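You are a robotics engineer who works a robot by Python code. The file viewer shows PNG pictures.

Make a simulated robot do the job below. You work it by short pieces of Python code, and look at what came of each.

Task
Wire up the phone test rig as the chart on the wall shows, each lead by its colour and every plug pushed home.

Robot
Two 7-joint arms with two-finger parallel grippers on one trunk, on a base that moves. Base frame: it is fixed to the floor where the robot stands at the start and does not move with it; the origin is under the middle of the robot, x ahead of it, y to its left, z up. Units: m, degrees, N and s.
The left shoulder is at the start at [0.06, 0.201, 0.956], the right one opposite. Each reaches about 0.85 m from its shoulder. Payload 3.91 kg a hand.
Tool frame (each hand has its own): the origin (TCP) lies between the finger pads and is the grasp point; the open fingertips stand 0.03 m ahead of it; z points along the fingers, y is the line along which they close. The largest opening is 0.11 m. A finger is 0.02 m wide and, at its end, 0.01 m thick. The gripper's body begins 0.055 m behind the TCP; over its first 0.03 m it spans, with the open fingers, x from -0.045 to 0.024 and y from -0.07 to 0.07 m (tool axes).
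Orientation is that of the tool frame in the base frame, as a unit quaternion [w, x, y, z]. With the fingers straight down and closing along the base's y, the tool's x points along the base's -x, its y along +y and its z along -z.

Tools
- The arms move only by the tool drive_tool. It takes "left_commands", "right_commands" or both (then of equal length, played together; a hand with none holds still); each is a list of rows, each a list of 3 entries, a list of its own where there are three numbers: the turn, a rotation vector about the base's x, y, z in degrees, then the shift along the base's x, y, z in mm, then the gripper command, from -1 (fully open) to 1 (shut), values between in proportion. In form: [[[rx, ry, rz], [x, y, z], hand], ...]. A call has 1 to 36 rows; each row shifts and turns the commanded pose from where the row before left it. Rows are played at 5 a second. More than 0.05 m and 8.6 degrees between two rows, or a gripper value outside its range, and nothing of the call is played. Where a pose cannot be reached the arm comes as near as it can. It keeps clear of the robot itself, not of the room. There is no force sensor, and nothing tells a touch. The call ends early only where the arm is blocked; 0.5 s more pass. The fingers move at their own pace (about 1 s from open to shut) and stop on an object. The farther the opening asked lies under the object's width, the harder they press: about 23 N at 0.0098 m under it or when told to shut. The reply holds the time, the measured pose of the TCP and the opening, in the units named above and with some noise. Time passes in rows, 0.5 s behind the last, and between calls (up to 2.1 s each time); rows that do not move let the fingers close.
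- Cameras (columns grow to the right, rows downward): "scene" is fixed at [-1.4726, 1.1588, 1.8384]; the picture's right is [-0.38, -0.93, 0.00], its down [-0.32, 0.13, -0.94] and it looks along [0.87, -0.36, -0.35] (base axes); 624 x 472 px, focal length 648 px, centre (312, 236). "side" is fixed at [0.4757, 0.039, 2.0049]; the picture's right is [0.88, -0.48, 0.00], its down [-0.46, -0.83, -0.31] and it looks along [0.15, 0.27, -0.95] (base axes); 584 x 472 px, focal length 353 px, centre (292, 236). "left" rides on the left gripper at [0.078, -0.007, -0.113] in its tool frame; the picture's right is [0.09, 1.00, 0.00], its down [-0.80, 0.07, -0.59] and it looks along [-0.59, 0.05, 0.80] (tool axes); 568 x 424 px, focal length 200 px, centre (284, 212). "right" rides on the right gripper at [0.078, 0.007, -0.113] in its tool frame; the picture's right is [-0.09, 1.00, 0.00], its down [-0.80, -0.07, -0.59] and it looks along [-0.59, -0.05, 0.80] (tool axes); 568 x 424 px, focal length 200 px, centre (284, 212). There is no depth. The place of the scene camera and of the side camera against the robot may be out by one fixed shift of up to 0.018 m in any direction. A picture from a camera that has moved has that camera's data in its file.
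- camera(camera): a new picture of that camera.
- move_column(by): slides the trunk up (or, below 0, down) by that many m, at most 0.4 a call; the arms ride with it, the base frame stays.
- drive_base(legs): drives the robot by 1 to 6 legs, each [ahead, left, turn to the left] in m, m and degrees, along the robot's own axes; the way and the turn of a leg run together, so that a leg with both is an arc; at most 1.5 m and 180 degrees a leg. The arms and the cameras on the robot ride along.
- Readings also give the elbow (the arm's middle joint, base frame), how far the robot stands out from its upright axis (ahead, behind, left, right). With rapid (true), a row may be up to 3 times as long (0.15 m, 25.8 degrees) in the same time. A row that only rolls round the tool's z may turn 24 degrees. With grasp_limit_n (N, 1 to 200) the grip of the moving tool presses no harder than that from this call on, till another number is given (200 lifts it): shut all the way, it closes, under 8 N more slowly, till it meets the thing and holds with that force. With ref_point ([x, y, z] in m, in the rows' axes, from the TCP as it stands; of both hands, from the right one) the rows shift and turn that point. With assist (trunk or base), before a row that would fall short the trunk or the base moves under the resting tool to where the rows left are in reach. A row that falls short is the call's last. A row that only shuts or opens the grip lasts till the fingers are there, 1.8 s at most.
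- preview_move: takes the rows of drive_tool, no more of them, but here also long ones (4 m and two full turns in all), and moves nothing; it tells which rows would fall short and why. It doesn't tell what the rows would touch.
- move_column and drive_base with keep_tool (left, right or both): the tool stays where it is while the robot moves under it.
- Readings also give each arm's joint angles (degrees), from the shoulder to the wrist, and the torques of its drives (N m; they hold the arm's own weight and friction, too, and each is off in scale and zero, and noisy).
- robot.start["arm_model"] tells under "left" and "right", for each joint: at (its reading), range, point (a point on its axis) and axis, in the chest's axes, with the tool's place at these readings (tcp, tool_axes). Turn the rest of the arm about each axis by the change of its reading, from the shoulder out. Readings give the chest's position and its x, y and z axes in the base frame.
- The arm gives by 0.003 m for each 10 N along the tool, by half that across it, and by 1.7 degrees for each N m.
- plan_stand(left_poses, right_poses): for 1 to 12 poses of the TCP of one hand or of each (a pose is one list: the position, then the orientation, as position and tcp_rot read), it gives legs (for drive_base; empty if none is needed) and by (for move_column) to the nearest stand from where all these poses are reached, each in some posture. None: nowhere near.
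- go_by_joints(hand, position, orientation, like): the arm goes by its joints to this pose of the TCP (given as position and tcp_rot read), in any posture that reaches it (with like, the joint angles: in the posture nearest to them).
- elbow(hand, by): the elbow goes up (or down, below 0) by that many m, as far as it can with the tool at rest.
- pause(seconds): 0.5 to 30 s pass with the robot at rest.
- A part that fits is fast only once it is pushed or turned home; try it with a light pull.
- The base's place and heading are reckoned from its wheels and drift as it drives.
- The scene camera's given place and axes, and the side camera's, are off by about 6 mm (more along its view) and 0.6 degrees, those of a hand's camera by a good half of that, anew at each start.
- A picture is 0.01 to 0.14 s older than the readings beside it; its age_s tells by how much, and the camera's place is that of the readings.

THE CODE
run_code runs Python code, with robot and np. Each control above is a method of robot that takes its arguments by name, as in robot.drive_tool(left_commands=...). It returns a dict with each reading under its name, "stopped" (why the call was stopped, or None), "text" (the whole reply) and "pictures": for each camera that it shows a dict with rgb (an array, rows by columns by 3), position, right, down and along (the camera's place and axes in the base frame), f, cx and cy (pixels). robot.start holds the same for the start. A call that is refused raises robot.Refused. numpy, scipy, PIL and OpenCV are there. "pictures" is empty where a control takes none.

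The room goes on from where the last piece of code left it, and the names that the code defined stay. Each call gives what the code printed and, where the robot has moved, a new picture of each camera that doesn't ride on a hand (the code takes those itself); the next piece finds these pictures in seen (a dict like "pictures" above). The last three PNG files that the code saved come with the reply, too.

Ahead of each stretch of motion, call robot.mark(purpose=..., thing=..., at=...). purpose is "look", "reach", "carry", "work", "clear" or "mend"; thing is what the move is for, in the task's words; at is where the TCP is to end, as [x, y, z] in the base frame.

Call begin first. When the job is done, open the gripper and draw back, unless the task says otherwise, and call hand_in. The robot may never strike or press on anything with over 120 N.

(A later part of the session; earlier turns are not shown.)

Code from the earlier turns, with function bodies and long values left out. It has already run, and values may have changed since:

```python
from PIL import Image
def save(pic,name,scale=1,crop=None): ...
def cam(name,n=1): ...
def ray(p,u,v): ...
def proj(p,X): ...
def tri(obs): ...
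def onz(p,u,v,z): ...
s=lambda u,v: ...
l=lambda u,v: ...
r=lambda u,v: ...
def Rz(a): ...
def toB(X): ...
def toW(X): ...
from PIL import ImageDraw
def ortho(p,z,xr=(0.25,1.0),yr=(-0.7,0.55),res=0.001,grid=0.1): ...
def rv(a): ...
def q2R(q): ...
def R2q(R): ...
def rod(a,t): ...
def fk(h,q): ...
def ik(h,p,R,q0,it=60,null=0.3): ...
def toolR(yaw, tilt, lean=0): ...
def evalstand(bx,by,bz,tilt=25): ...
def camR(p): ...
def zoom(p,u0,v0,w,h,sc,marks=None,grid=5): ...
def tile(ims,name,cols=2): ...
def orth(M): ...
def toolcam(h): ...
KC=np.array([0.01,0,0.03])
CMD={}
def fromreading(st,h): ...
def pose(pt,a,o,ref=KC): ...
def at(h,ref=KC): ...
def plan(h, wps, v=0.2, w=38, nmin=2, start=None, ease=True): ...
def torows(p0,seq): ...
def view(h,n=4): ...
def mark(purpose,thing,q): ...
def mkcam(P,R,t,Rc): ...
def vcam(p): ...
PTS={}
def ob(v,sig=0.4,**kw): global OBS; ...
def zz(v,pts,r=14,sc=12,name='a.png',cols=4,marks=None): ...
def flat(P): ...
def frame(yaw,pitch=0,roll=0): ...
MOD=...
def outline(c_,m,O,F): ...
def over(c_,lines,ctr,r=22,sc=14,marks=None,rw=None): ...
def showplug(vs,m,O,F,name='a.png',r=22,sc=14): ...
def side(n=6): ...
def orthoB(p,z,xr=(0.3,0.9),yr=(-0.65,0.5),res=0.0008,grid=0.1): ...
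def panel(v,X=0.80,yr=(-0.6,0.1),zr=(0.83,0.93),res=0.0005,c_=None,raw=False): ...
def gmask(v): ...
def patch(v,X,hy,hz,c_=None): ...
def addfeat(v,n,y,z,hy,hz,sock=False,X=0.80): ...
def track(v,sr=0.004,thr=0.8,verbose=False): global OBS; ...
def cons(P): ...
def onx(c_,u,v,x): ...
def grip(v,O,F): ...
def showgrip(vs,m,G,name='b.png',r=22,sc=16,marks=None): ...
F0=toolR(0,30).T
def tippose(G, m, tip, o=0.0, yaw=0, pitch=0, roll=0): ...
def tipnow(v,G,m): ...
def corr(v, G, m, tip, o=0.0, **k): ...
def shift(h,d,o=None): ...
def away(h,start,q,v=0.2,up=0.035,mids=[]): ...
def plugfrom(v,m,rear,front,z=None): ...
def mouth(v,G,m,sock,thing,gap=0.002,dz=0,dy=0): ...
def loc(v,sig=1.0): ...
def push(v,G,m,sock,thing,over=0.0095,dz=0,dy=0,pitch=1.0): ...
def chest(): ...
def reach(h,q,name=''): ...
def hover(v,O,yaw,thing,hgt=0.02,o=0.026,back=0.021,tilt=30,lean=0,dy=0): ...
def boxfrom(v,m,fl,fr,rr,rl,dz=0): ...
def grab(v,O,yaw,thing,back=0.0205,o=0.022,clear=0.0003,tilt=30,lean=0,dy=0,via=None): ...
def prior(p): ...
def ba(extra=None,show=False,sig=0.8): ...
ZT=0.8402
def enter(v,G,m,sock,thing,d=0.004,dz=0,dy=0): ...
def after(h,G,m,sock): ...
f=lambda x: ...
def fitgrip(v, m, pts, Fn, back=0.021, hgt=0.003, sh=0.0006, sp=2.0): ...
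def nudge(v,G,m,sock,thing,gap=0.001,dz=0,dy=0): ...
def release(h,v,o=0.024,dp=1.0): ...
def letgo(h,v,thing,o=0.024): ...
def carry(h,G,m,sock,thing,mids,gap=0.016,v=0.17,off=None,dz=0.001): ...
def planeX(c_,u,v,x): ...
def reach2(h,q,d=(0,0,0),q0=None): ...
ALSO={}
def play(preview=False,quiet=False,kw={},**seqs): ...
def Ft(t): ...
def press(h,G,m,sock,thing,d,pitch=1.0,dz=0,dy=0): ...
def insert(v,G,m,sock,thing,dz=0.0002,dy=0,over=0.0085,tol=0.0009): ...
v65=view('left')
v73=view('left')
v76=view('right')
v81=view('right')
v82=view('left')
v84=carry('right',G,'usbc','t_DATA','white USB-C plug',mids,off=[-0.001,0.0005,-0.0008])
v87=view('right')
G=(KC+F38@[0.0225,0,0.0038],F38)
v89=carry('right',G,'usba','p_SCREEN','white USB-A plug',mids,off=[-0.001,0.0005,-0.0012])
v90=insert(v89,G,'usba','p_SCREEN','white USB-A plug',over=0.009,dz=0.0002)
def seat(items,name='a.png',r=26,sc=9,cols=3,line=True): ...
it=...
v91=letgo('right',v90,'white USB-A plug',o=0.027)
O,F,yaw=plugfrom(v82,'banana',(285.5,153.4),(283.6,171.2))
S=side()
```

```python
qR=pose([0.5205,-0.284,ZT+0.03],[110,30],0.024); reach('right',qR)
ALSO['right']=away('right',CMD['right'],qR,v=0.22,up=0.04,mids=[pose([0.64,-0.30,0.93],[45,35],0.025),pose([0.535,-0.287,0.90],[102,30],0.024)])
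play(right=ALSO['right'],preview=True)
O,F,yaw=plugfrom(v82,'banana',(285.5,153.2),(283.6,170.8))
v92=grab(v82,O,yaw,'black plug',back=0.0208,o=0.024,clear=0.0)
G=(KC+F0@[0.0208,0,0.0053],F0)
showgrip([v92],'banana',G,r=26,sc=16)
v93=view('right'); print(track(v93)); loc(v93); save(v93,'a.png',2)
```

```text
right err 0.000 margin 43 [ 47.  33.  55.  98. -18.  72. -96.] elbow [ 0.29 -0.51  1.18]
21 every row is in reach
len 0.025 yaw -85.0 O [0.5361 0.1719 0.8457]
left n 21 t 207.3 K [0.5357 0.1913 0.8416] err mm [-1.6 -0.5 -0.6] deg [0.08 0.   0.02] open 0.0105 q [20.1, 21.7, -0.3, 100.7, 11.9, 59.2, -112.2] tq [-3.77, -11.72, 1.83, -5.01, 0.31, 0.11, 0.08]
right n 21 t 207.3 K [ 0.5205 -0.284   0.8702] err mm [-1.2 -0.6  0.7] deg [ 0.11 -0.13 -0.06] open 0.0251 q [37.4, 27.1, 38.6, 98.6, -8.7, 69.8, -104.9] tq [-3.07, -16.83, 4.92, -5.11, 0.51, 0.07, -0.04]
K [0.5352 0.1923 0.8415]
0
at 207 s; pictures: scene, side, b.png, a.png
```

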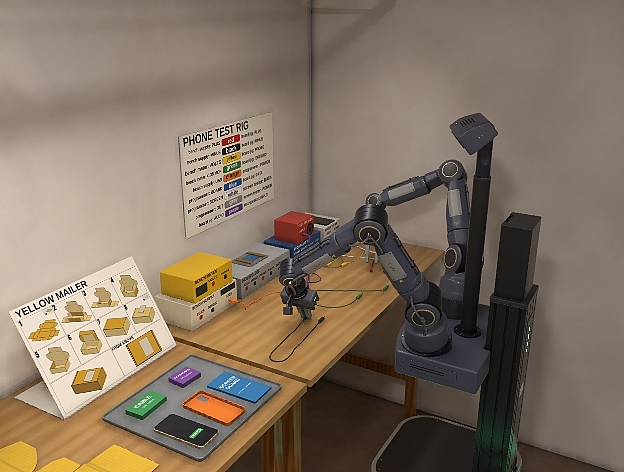

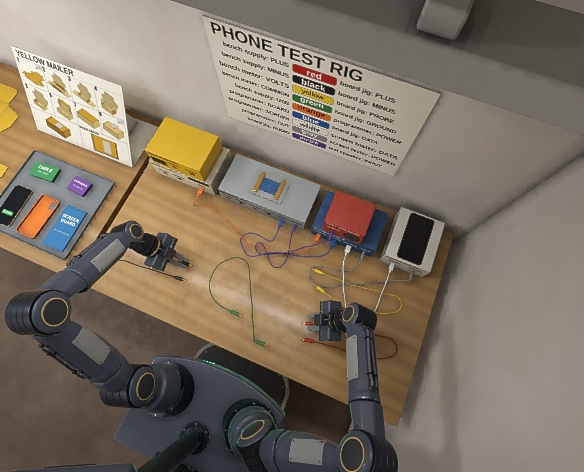

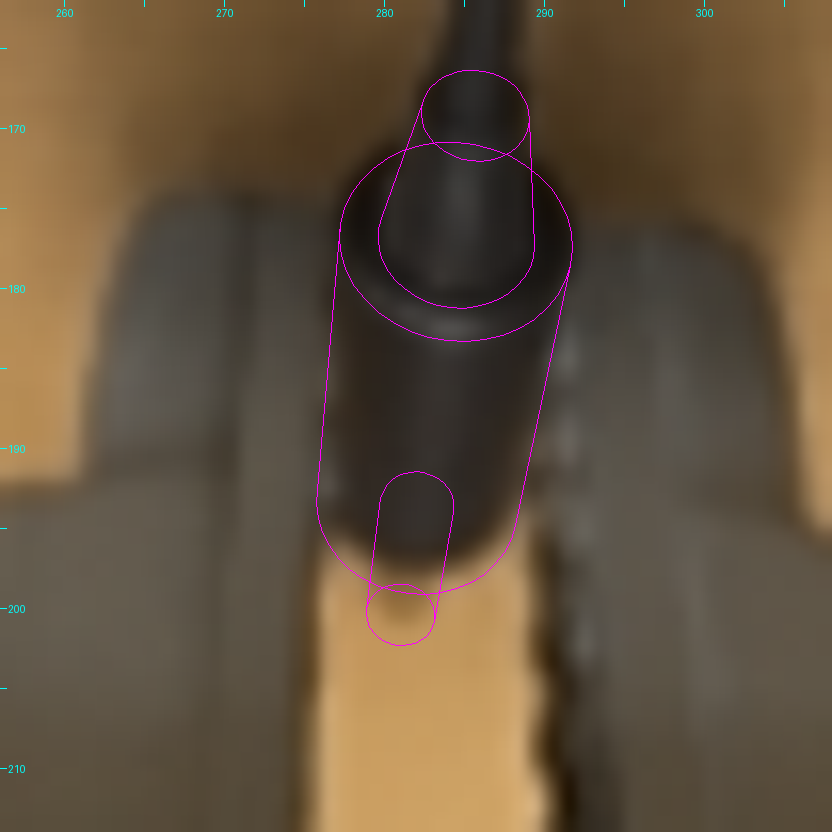

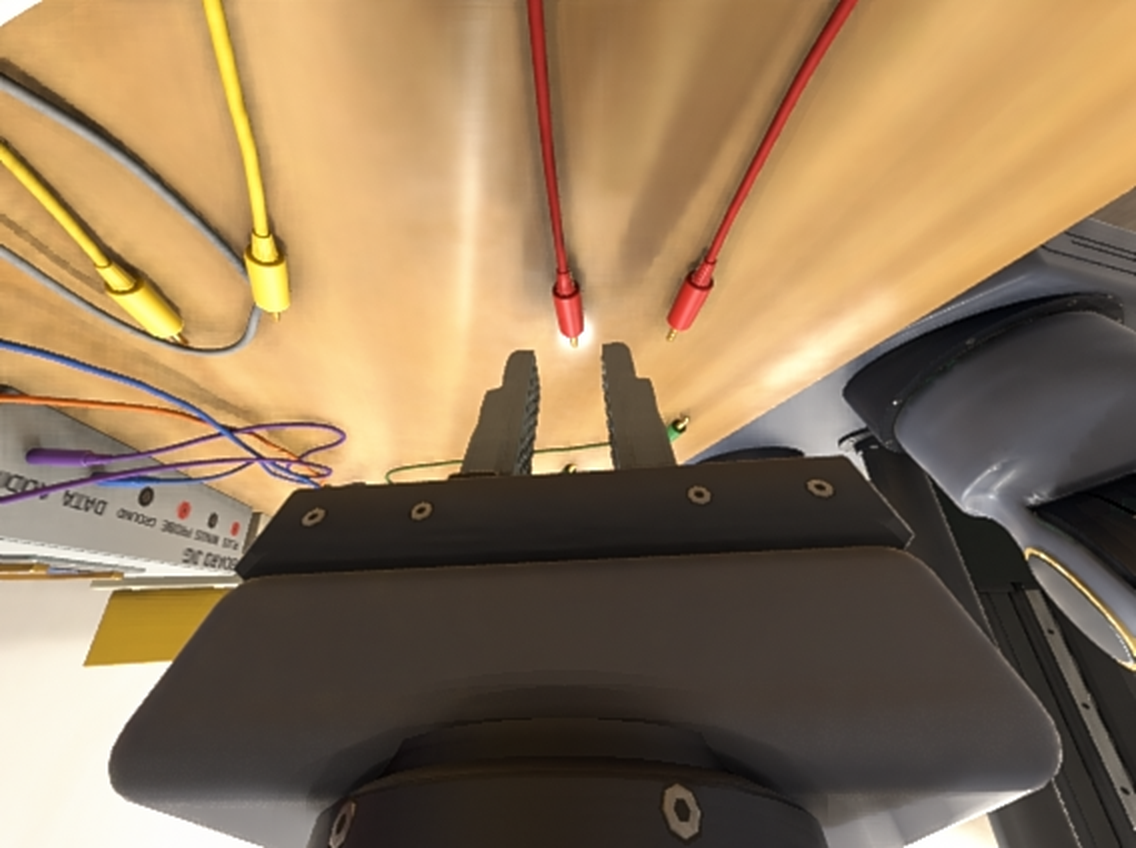

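```python
c=vcam(v76)
MOD['banana']={'kind':'cyl','parts':[(-0.025,0,0.0053,0.0053),(0,0.0135,0.002,0.002),(-0.035,-0.025,0.0024,0.0037)],'L':0.025,'tip':0.0135,'r':0.0053}
O,F,yaw=plugfrom(v76,'banana',(343.5,69.5),(389,51))
a=over(c,outline(c,'banana',O,F),proj(c,O-F[:,0]*0.01),30,10,rw=55)
c=vcam(v65)
O2,F2,yaw2=plugfrom(v65,'banana',(221.6,142.6),(227.3,160.6))
b=over(c,outline(c,'banana',O2,F2),proj(c,O2-F2[:,0]*0.01),30,10,rw=55)
tile([a,b],'a.png',1)
```

```text
len 0.0258 yaw 109.5 O [ 0.512  -0.2655  0.8455]
len 0.0235 yaw -85.1 O [0.4857 0.167  0.8455]
at 207 s; pictures: a.png
```

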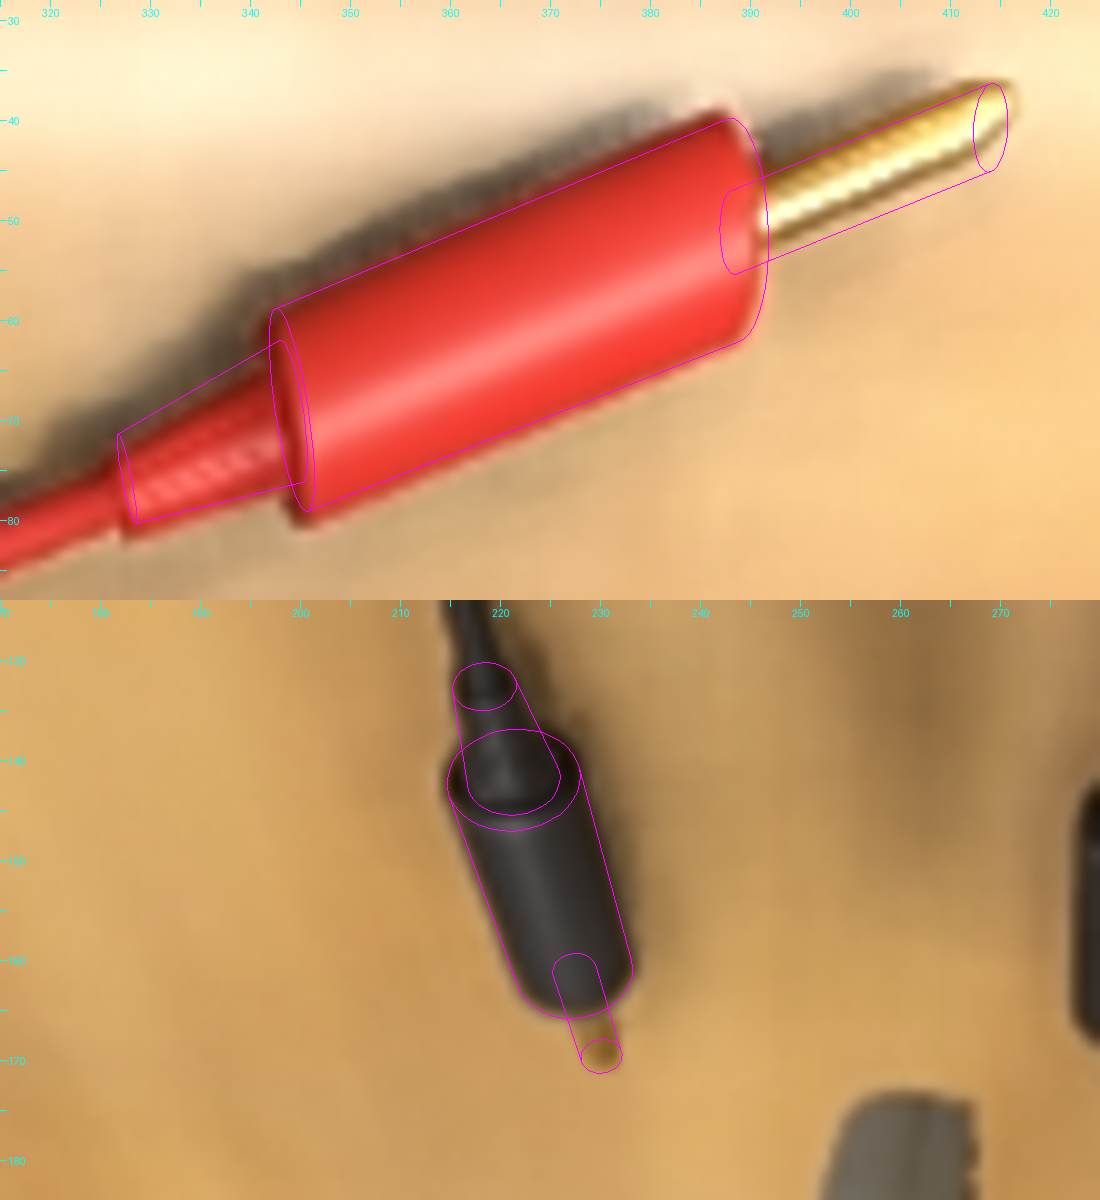

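```python
MOD['banana']={'kind':'cyl','parts':[(-0.025,0,0.0055,0.0055),(0,0.014,0.002,0.0015),(-0.035,-0.025,0.0024,0.0034)],'L':0.025,'tip':0.014,'r':0.0055}
G=(KC+F0@[0.0204,0,0.0044],F0)
mids=[dict(pose([0.545,0.198,0.885],[-78,30],0),v=0.12),pose([0.64,0.25,0.93],[-45,30],0),pose([0.718,0.322,0.905],[-8,30],0)]
v94=carry('left',G,'banana','s_MINUS','black plug',mids,off=[-0.0005,0.0,-0.0005])
```

```text
every row is in reach
left n 16 t 211.7 K [0.7517 0.3384 0.8677] err mm [-2.8  0.3 -0.6] deg [-0.05 -0.17 -0.08] open 0.0105 q [6.7, 38.9, -21.7, 67.9, 11.3, 40.1, -31.7] tq [-5.38, -16.44, 0.6, -6.76, 0.11, -0.58, 0.0]
feats 8 tip-socket mm [-18.42   0.51   0.98] ang [-0.14  0.07 -0.1 ]
at 212 s; pictures: scene, side, b.png, a.png
```

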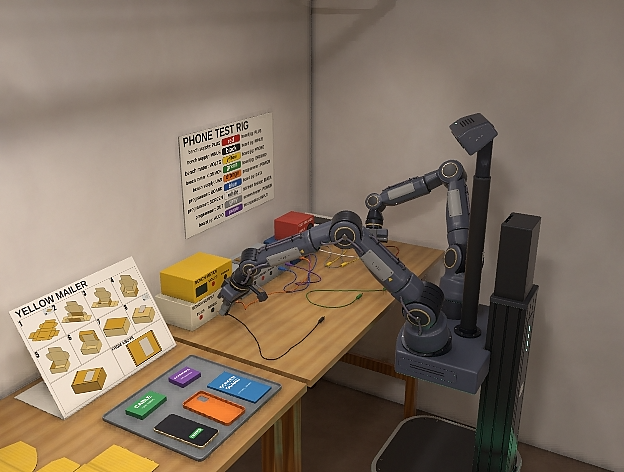

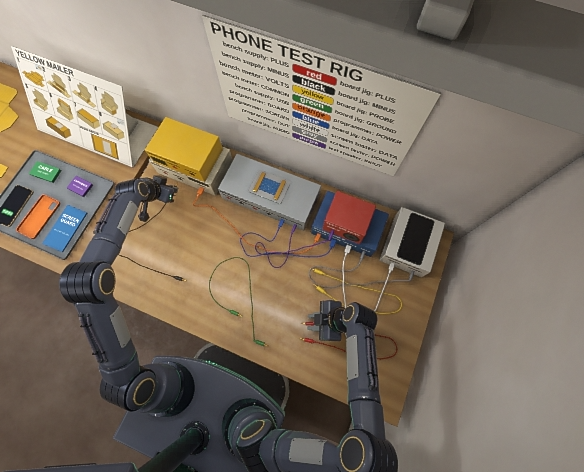

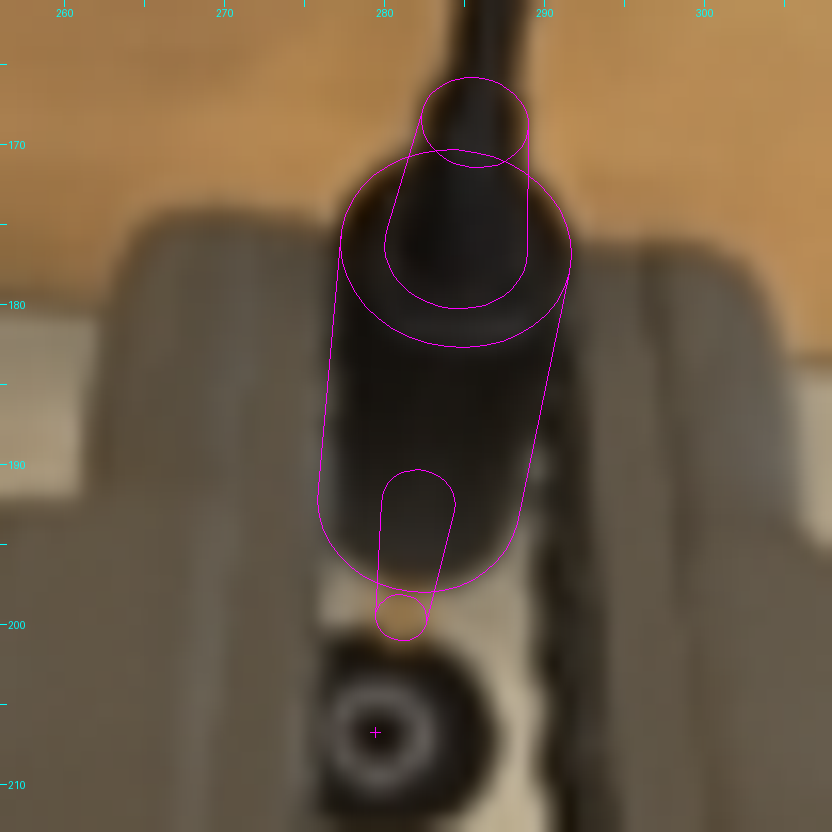

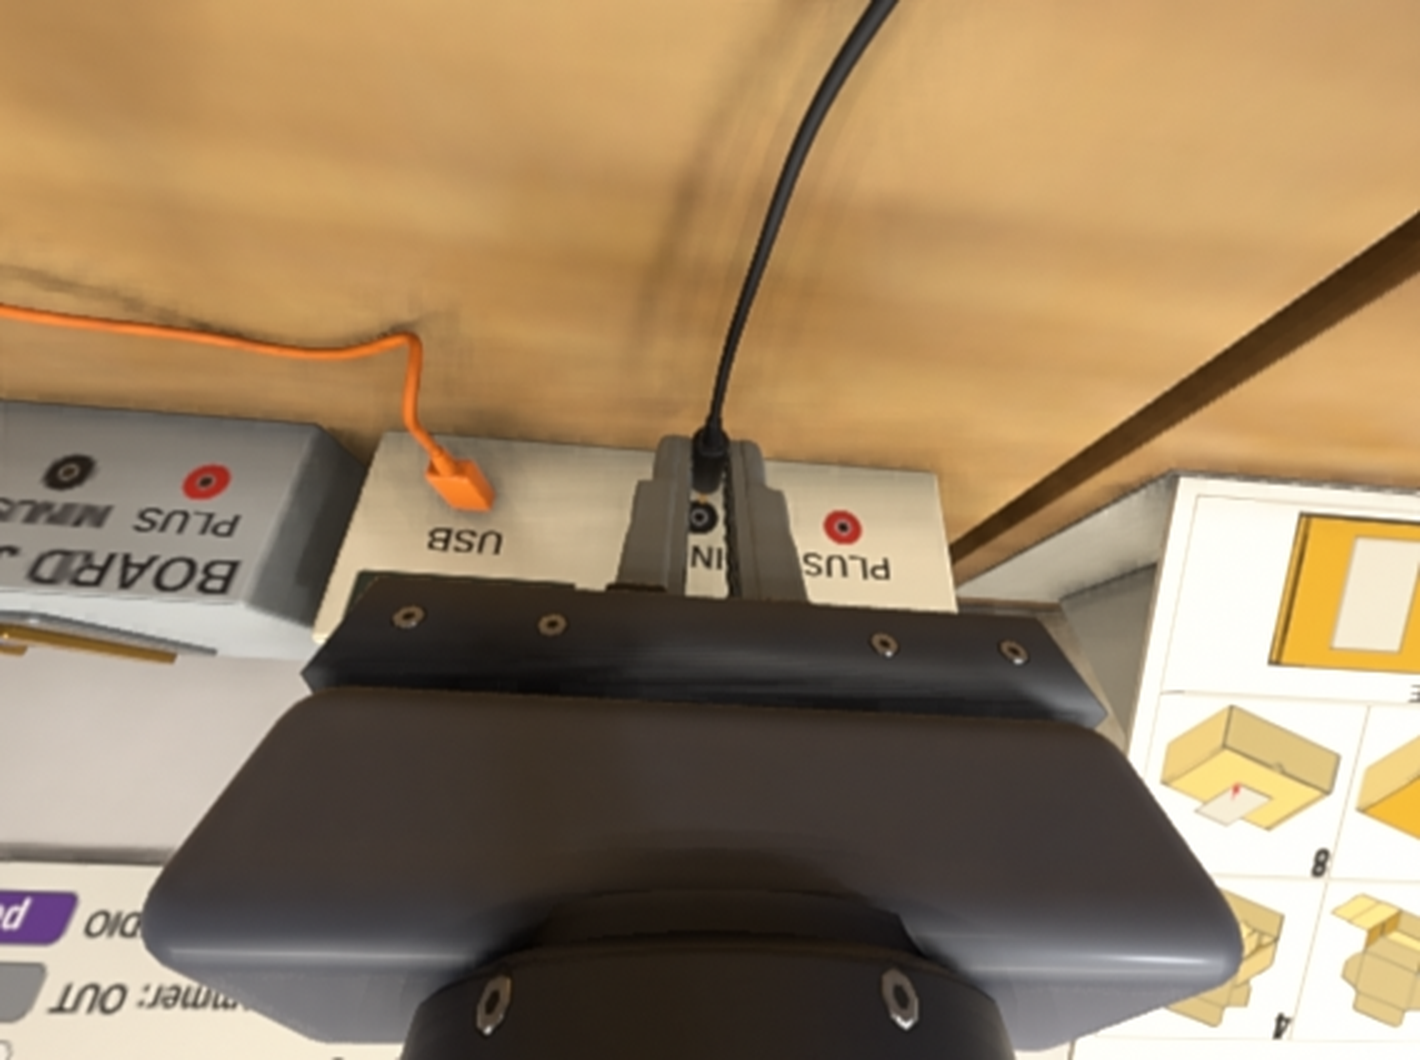

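```python
G=(KC+F0@[0.0206,0.0001,0.0042],F0)
v95=insert(v94,G,'banana','s_MINUS','black plug',over=0.009,dz=0.0002)
save(v95,'a.png',2)
```

```text
left n 3 t 212.9 K [0.7669 0.3377 0.8671] err mm [-1.2 -0.7  0.6] deg [-0.02 -0.07 -0.07] open 0.0105 q [6.7, 41.6, -21.7, 63.4, 11.3, 42.1, -30.6] tq [-5.64, -16.66, 0.69, -6.9, 0.13, -0.56, 0.02]
feats 7 tip-socket mm [-2.4  -0.47  1.31] ang [-0.14  0.03 -0.11]
left n 1 t 213.6 K [0.7675 0.3381 0.8664] err mm [-0.5 -1.   0.2] deg [-0.02 -0.07 -0.07] open 0.0105 q [6.8, 41.8, -21.6, 63.1, 11.4, 42.1, -30.6] tq [-5.49, -16.23, 0.32, -7.4, 0.06, -0.43, 0.1]
feats 7 rms 0.06 tip-socket mm [-1.07 -0.44  0.52] ang [-0.15  0.06 -0.1 ] give mm [-1.6 -0.1  0.5]
left n 6 t 215.1 K [0.7916 0.3384 0.8661] err mm [-9.9 -0.6  0.9] deg [ 0.05  1.79 -0.13] open 0.0105 q [7.1, 45.3, -21.9, 56.9, 11.0, 45.7, -28.9] tq [-9.98, -15.57, 2.89, -12.34, 1.28, -4.23, 0.11]
feats 7 rms 0.05 tip-socket mm [13.25  0.29  0.2 ] ang [-0.13 -0.83 -0.06] give mm [-10.4   0.3   1.2]
at 215 s; pictures: scene, side, b.png, a.png
```

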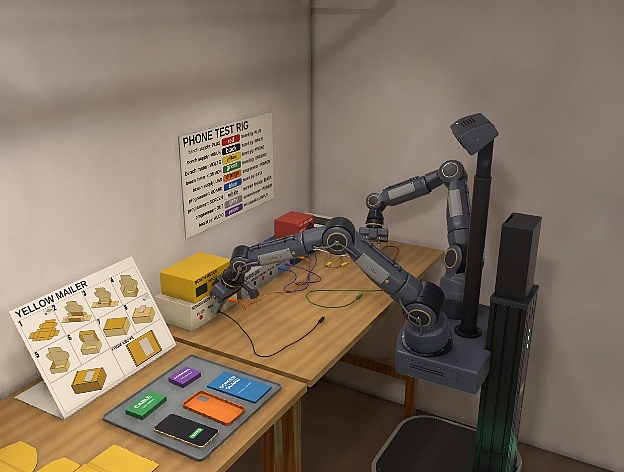

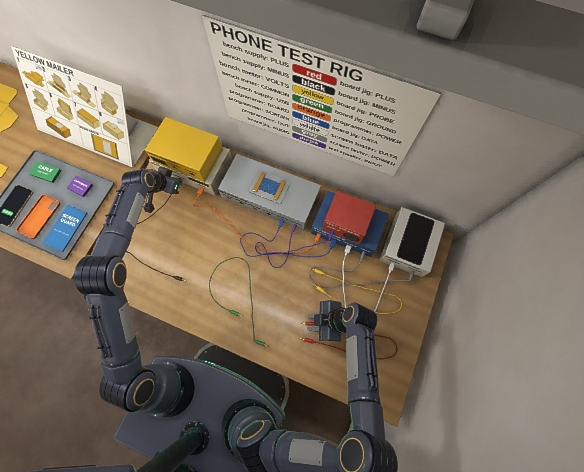

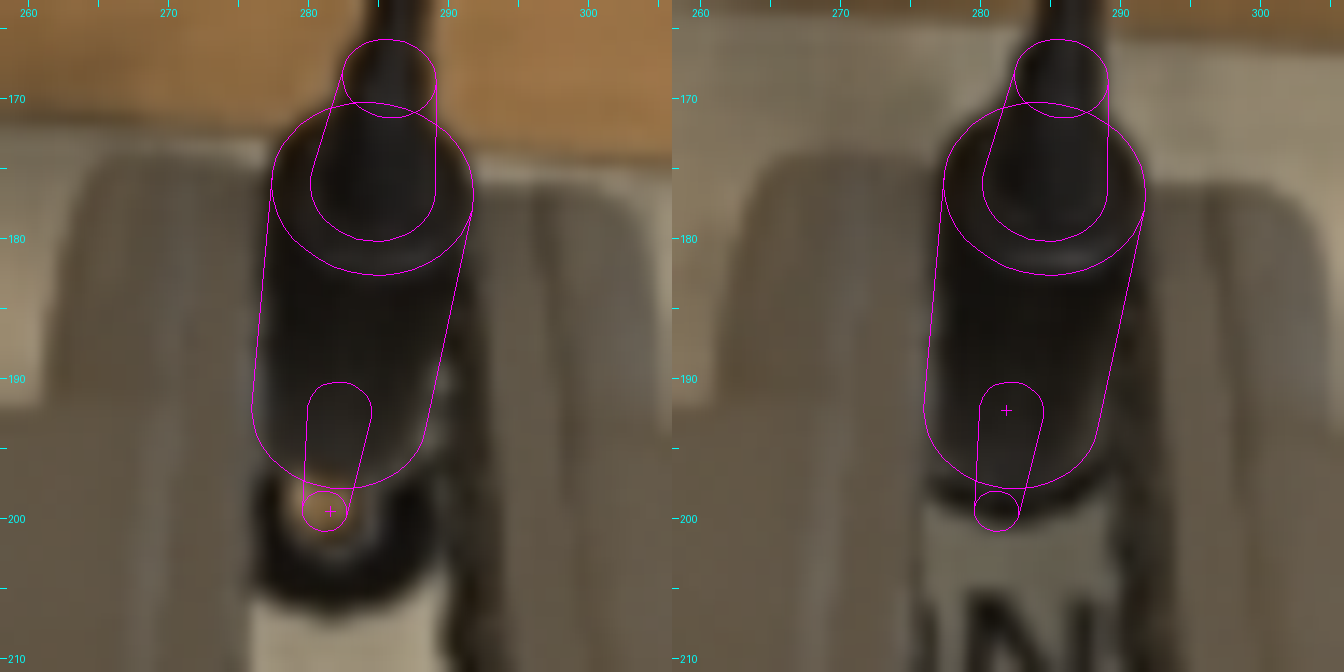

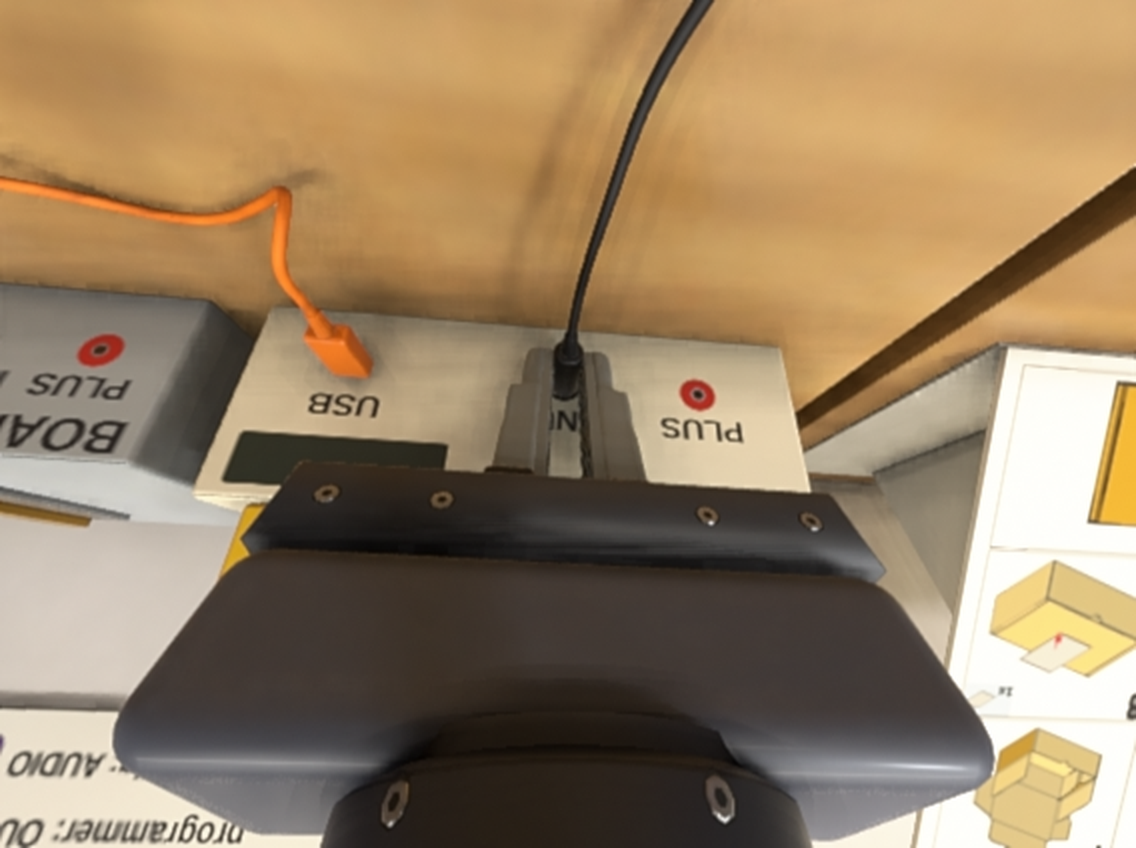

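```python
S=side(); orthoB(S,ZT+0.006,xr=(0.38,0.68),yr=(-0.2,0.45),res=0.0005,grid=0.05).save('c.png')
v96=letgo('left',v95,'black plug',o=0.024)
q=pose([0.484,0.188,ZT+0.028],[-86,30],0.024); reach('left',q)
mark('reach','black plug',q)
play(left=away('left',CMD['left'],q,v=0.22,up=0.045,mids=[pose([0.64,0.28,0.93],[-35,30],0.024),pose([0.50,0.198,0.90],[-80,30],0.024)]))
v97=view('left'); print(track(v97)); loc(v97); save(v97,'a.png',2)
seat([(v96,'s_MINUS','banana')],'x.png',sc=12,r=30,cols=1)
tile([Image.open('x.png'),zoom(v97,255,125,60,60,12)],'b.png',2)
```

```text
left err 0.000 margin 43 [  35.   12.   16.  109.    8.   61. -110.] elbow [0.22 0.27 1.25]
left n 17 t 220.0 K [0.484  0.188  0.8682] err mm [ 0.5 -0.4  1.7] deg [-0.05  0.   -0.17] open 0.0241 q [19.3, 11.9, -2.2, 108.5, 11.8, 62.0, -114.0] tq [-3.49, -10.0, 1.86, -4.8, 0.22, 0.09, 0.08]
10
at 220 s; pictures: scene, side, a.png, x.png, b.png
```

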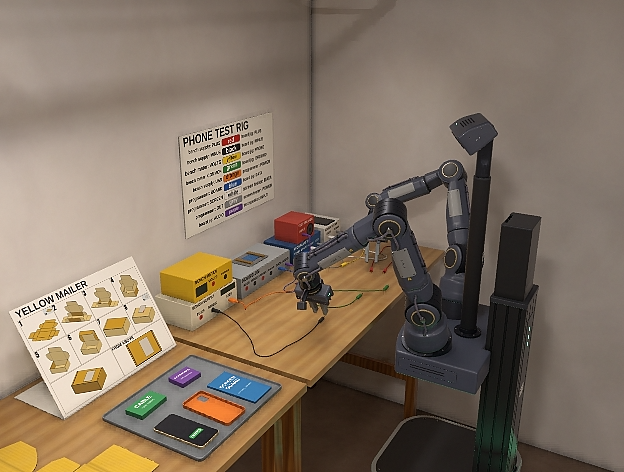

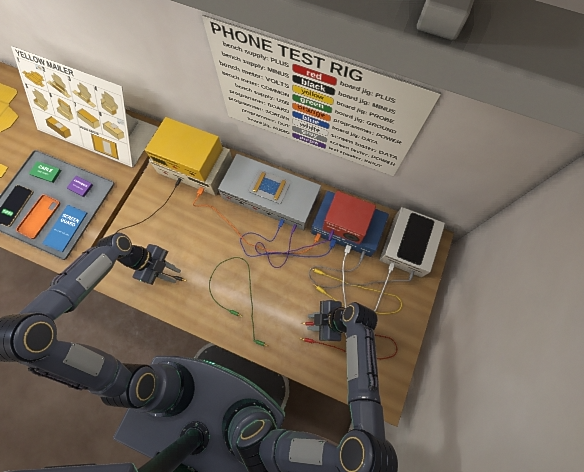

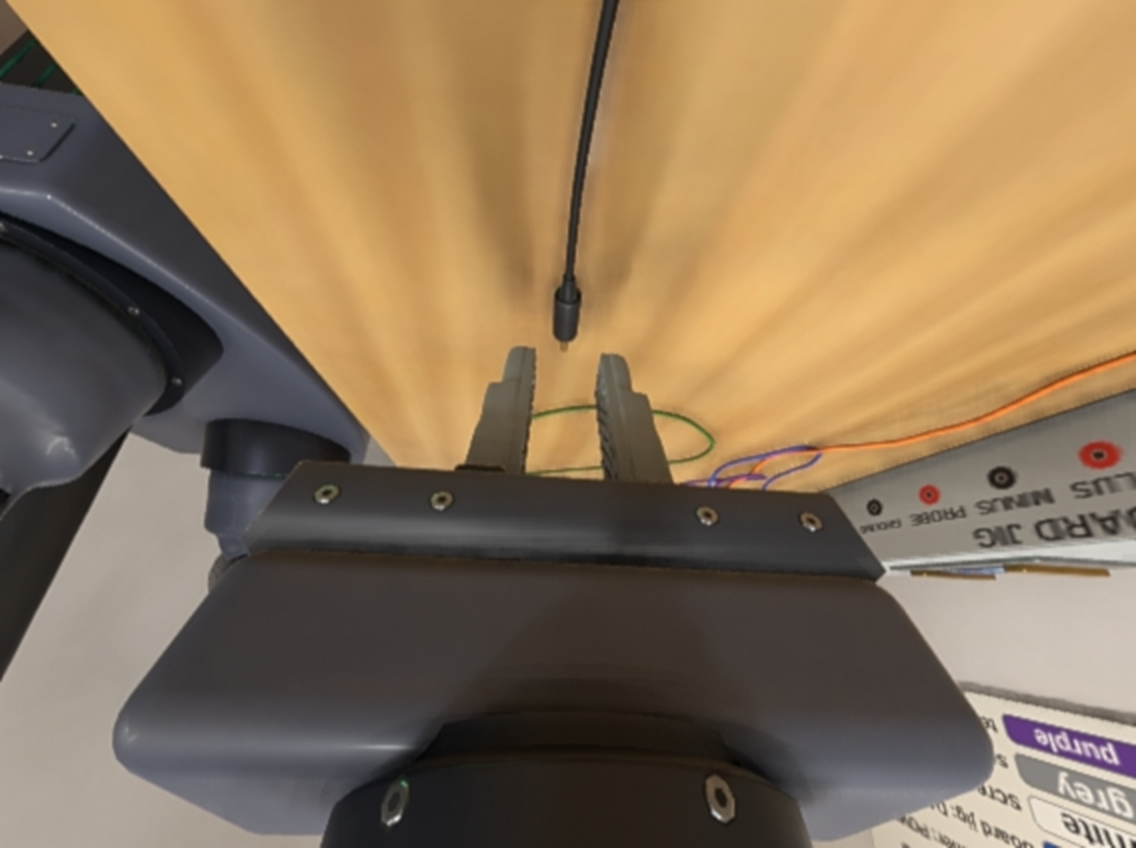

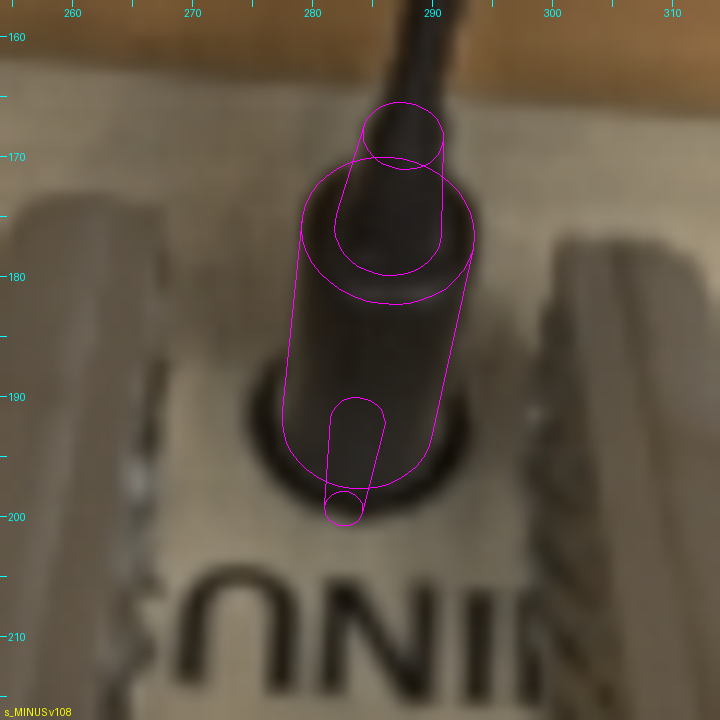

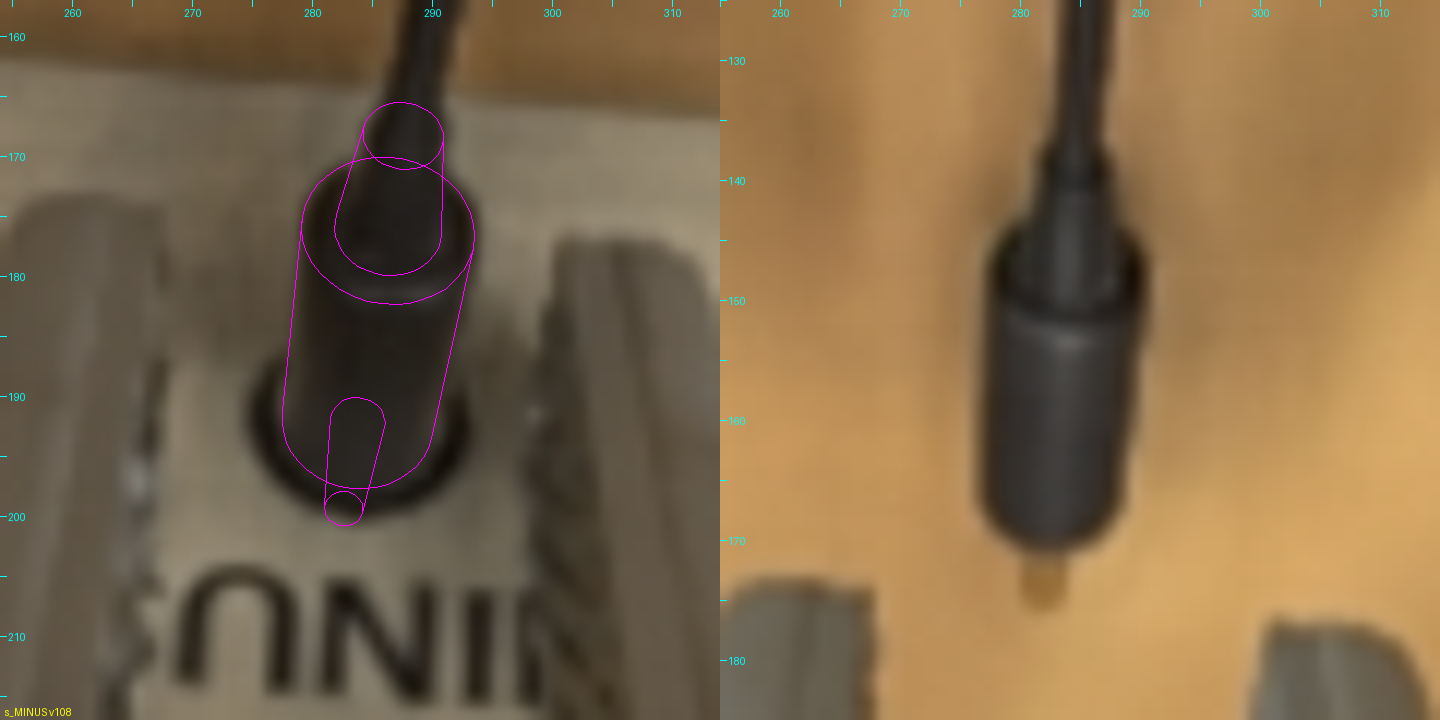

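```python
O,F,yaw=plugfrom(v97,'banana',(284,148.1),(282.6,166.2))
v98=grab(v97,O,yaw,'black plug',back=0.021,o=0.024,clear=0.0003)
G=(KC+F0@[0.021,0.0001,0.005],F0)
showgrip([v98],'banana',G,r=26,sc=16)
```

```text
len 0.0245 yaw -84.7 O [0.4842 0.1671 0.8457]
left n 5 t 222.4 K [0.4826 0.1876 0.8395] err mm [-1.1  0.9  1.2] deg [-0.17  0.24 -0.38] open 0.0103 q [20.6, 14.7, -2.7, 111.0, 12.8, 56.9, -116.0] tq [-2.6, -8.95, 1.25, -5.46, 0.14, -0.16, 0.04]
K [0.4816 0.1886 0.8399]
at 222 s; pictures: scene, side, b.png
```

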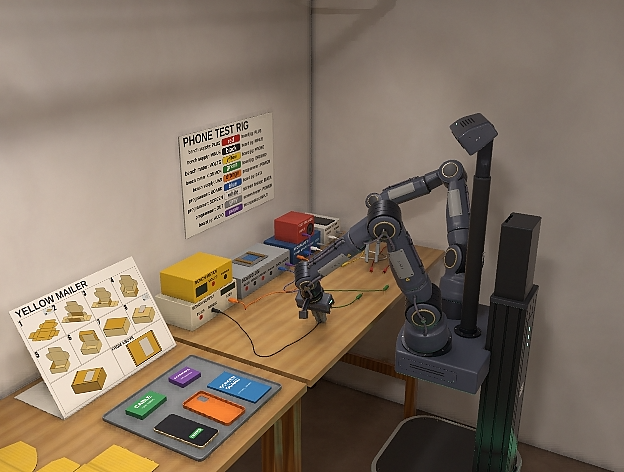

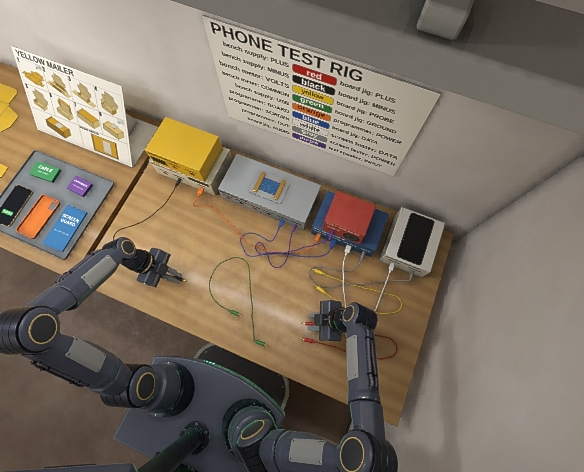

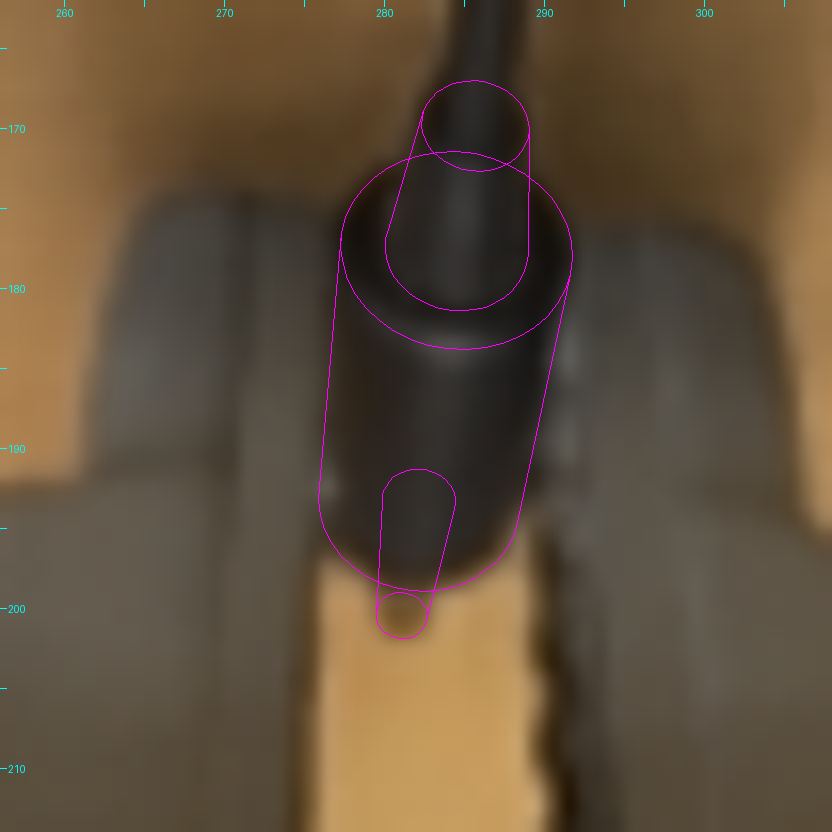

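```python
G=(KC+F0@[0.0213,0.0001,0.0051],F0)
mids=[dict(pose([0.495,0.185,0.88],[-78,30],0),v=0.12),pose([0.61,0.14,0.915],[-44,30],0),pose([0.715,0.10,0.902],[-8,30],0)]
v99=carry('left',G,'banana','j_MINUS','black plug',mids,off=[-0.001,0.0,-0.0002],gap=0.014)
```

```text
every row is in reach
left n 15 t 226.4 K [0.7538 0.0963 0.8665] err mm [ 1.4  0.1 -0.3] deg [-0.23  0.07 -0.54] open 0.0103 q [-24.5, 42.9, -27.6, 79.8, -5.0, 32.0, 6.0] tq [-5.34, -14.28, 0.08, -7.01, -0.13, -0.5, 0.05]
feats 12 tip-socket mm [-13.48  -0.94   1.58] ang [-0.35 -0.05 -0.23]
at 226 s; pictures: scene, side, b.png, a.png
```

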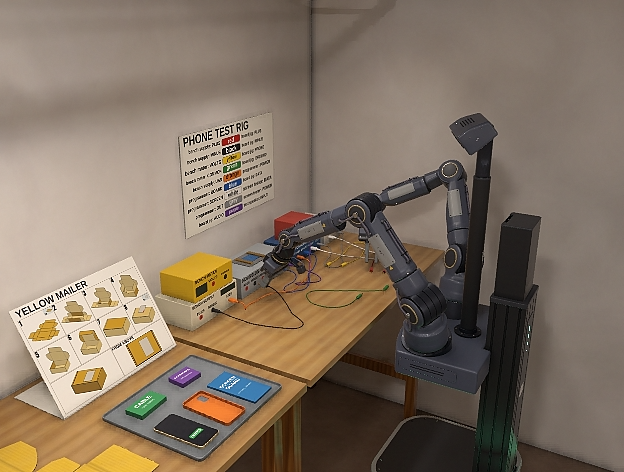

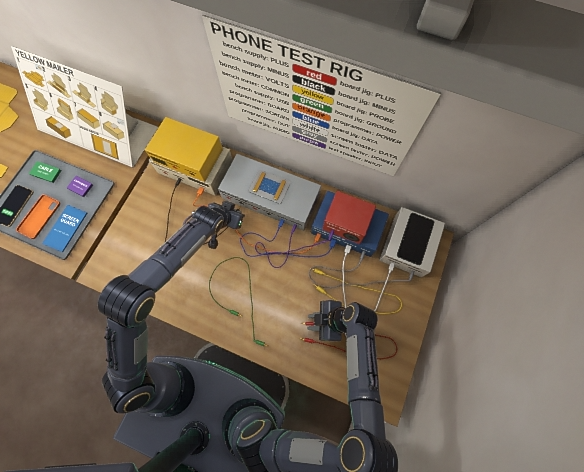

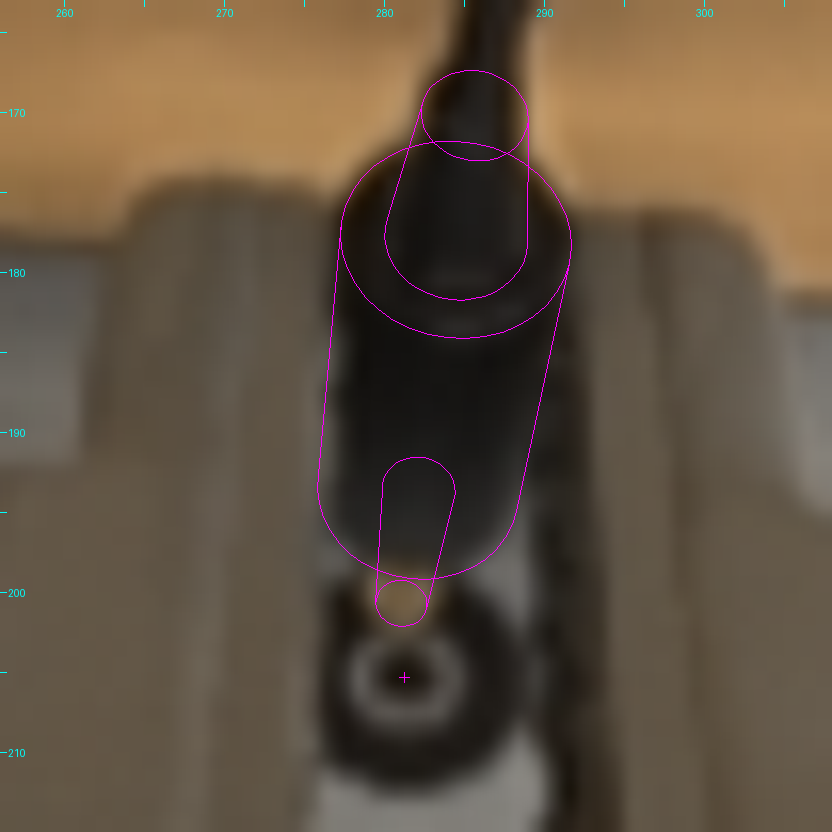

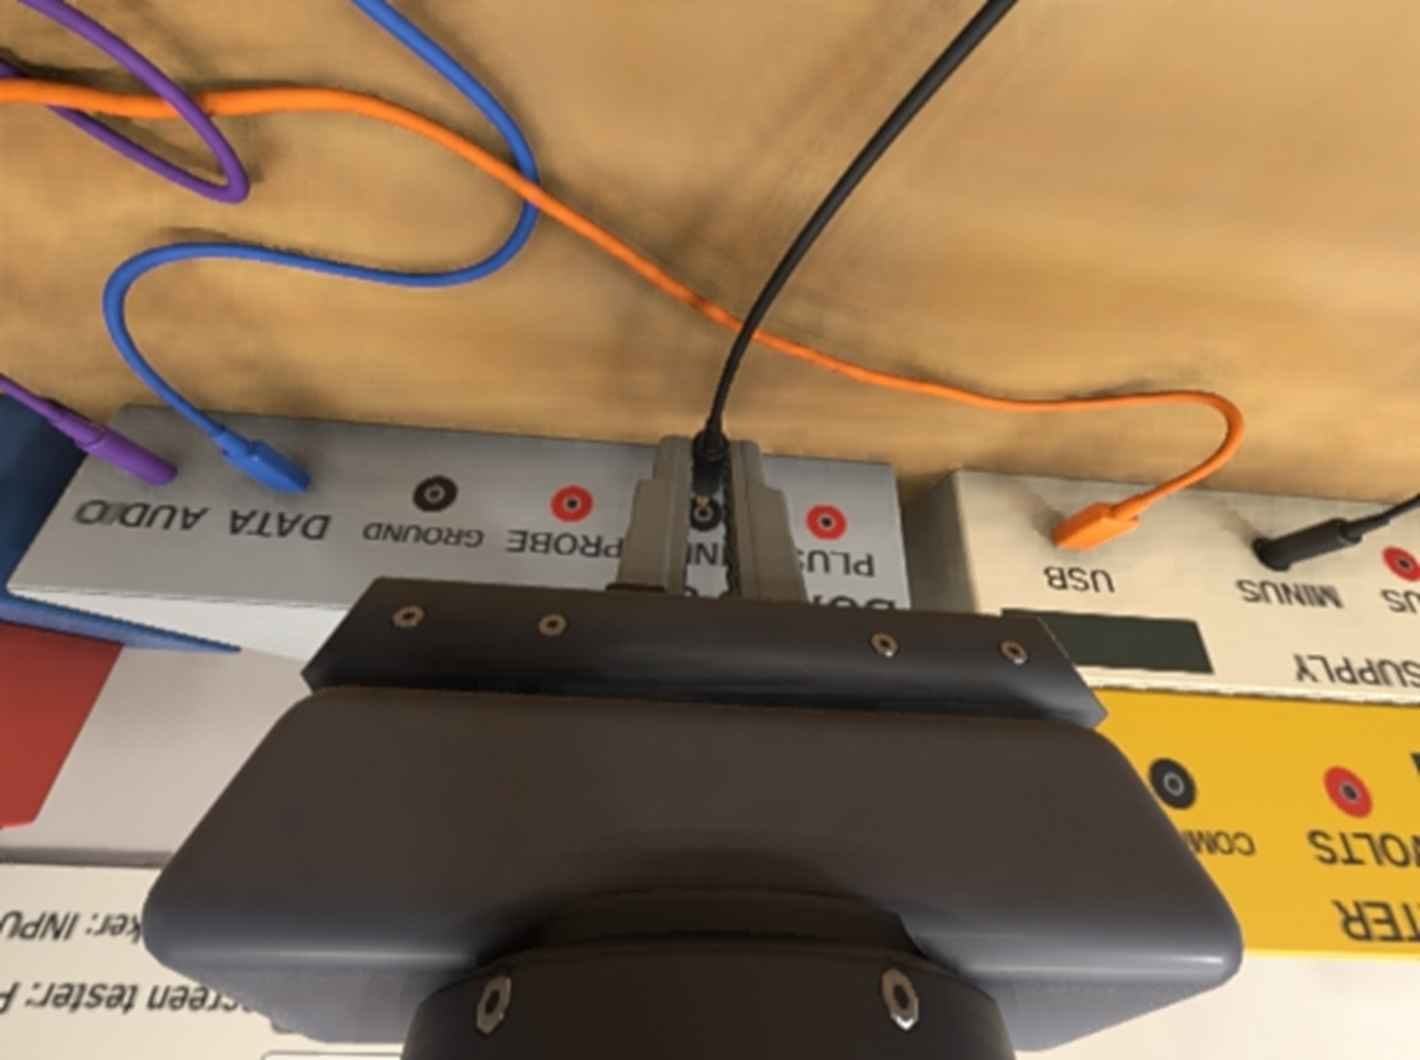

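```python
v100=insert(v99,G,'banana','j_MINUS','black plug',over=0.0085,dz=0.0002)
panel(v99,X=0.8016,yr=(0.2,0.42),zr=(0.9,1.02),res=0.0002).save('a.png')
panel(v73,X=0.8016,yr=(0.2,0.42),zr=(0.9,1.02),res=0.0002).save('c.png')
```

```text
left n 3 t 227.4 K [0.7643 0.0972 0.8651] err mm [ 0.6 -0.6 -1.9] deg [-0.23  0.07 -0.54] open 0.0103 q [-23.3, 44.5, -26.9, 77.3, -4.6, 32.8, 5.5] tq [-5.8, -14.09, -0.24, -7.04, -0.17, -0.56, 0.1]
feats 13 tip-socket mm [-3.64 -0.27 -1.16] ang [-0.35 -0.16 -0.23]
left n 1 t 227.9 K [0.7651 0.0974 0.866 ] err mm [-1.1  0.6 -0.6] deg [-0.23  0.07 -0.54] open 0.0103 q [-23.2, 44.4, -26.9, 77.1, -4.6, 33.0, 5.4] tq [-6.23, -14.72, -0.11, -7.07, -0.2, -0.56, 0.05]
feats 14 rms 0.07 tip-socket mm [-3.33  0.36  0.21] ang [-0.34 -0.16 -0.23] give mm [-1.5 -0.4 -0.4]
left n 6 t 229.6 K [0.7909 0.0971 0.8659] err mm [-10.9  -0.5   1. ] deg [-0.13  1.51 -0.29] open 0.0103 q [-21.6, 47.2, -26.0, 71.5, -4.0, 36.2, 5.0] tq [-5.08, -15.17, -0.47, -13.5, -0.34, -4.91, 0.0]
feats 12 rms 0.05 tip-socket mm [12.37  0.1   0.69] ang [-0.21 -0.65 -0.08] give mm [-10.9  -0.6   0.7]
at 230 s; pictures: scene, side, b.png, a.png, c.png
```

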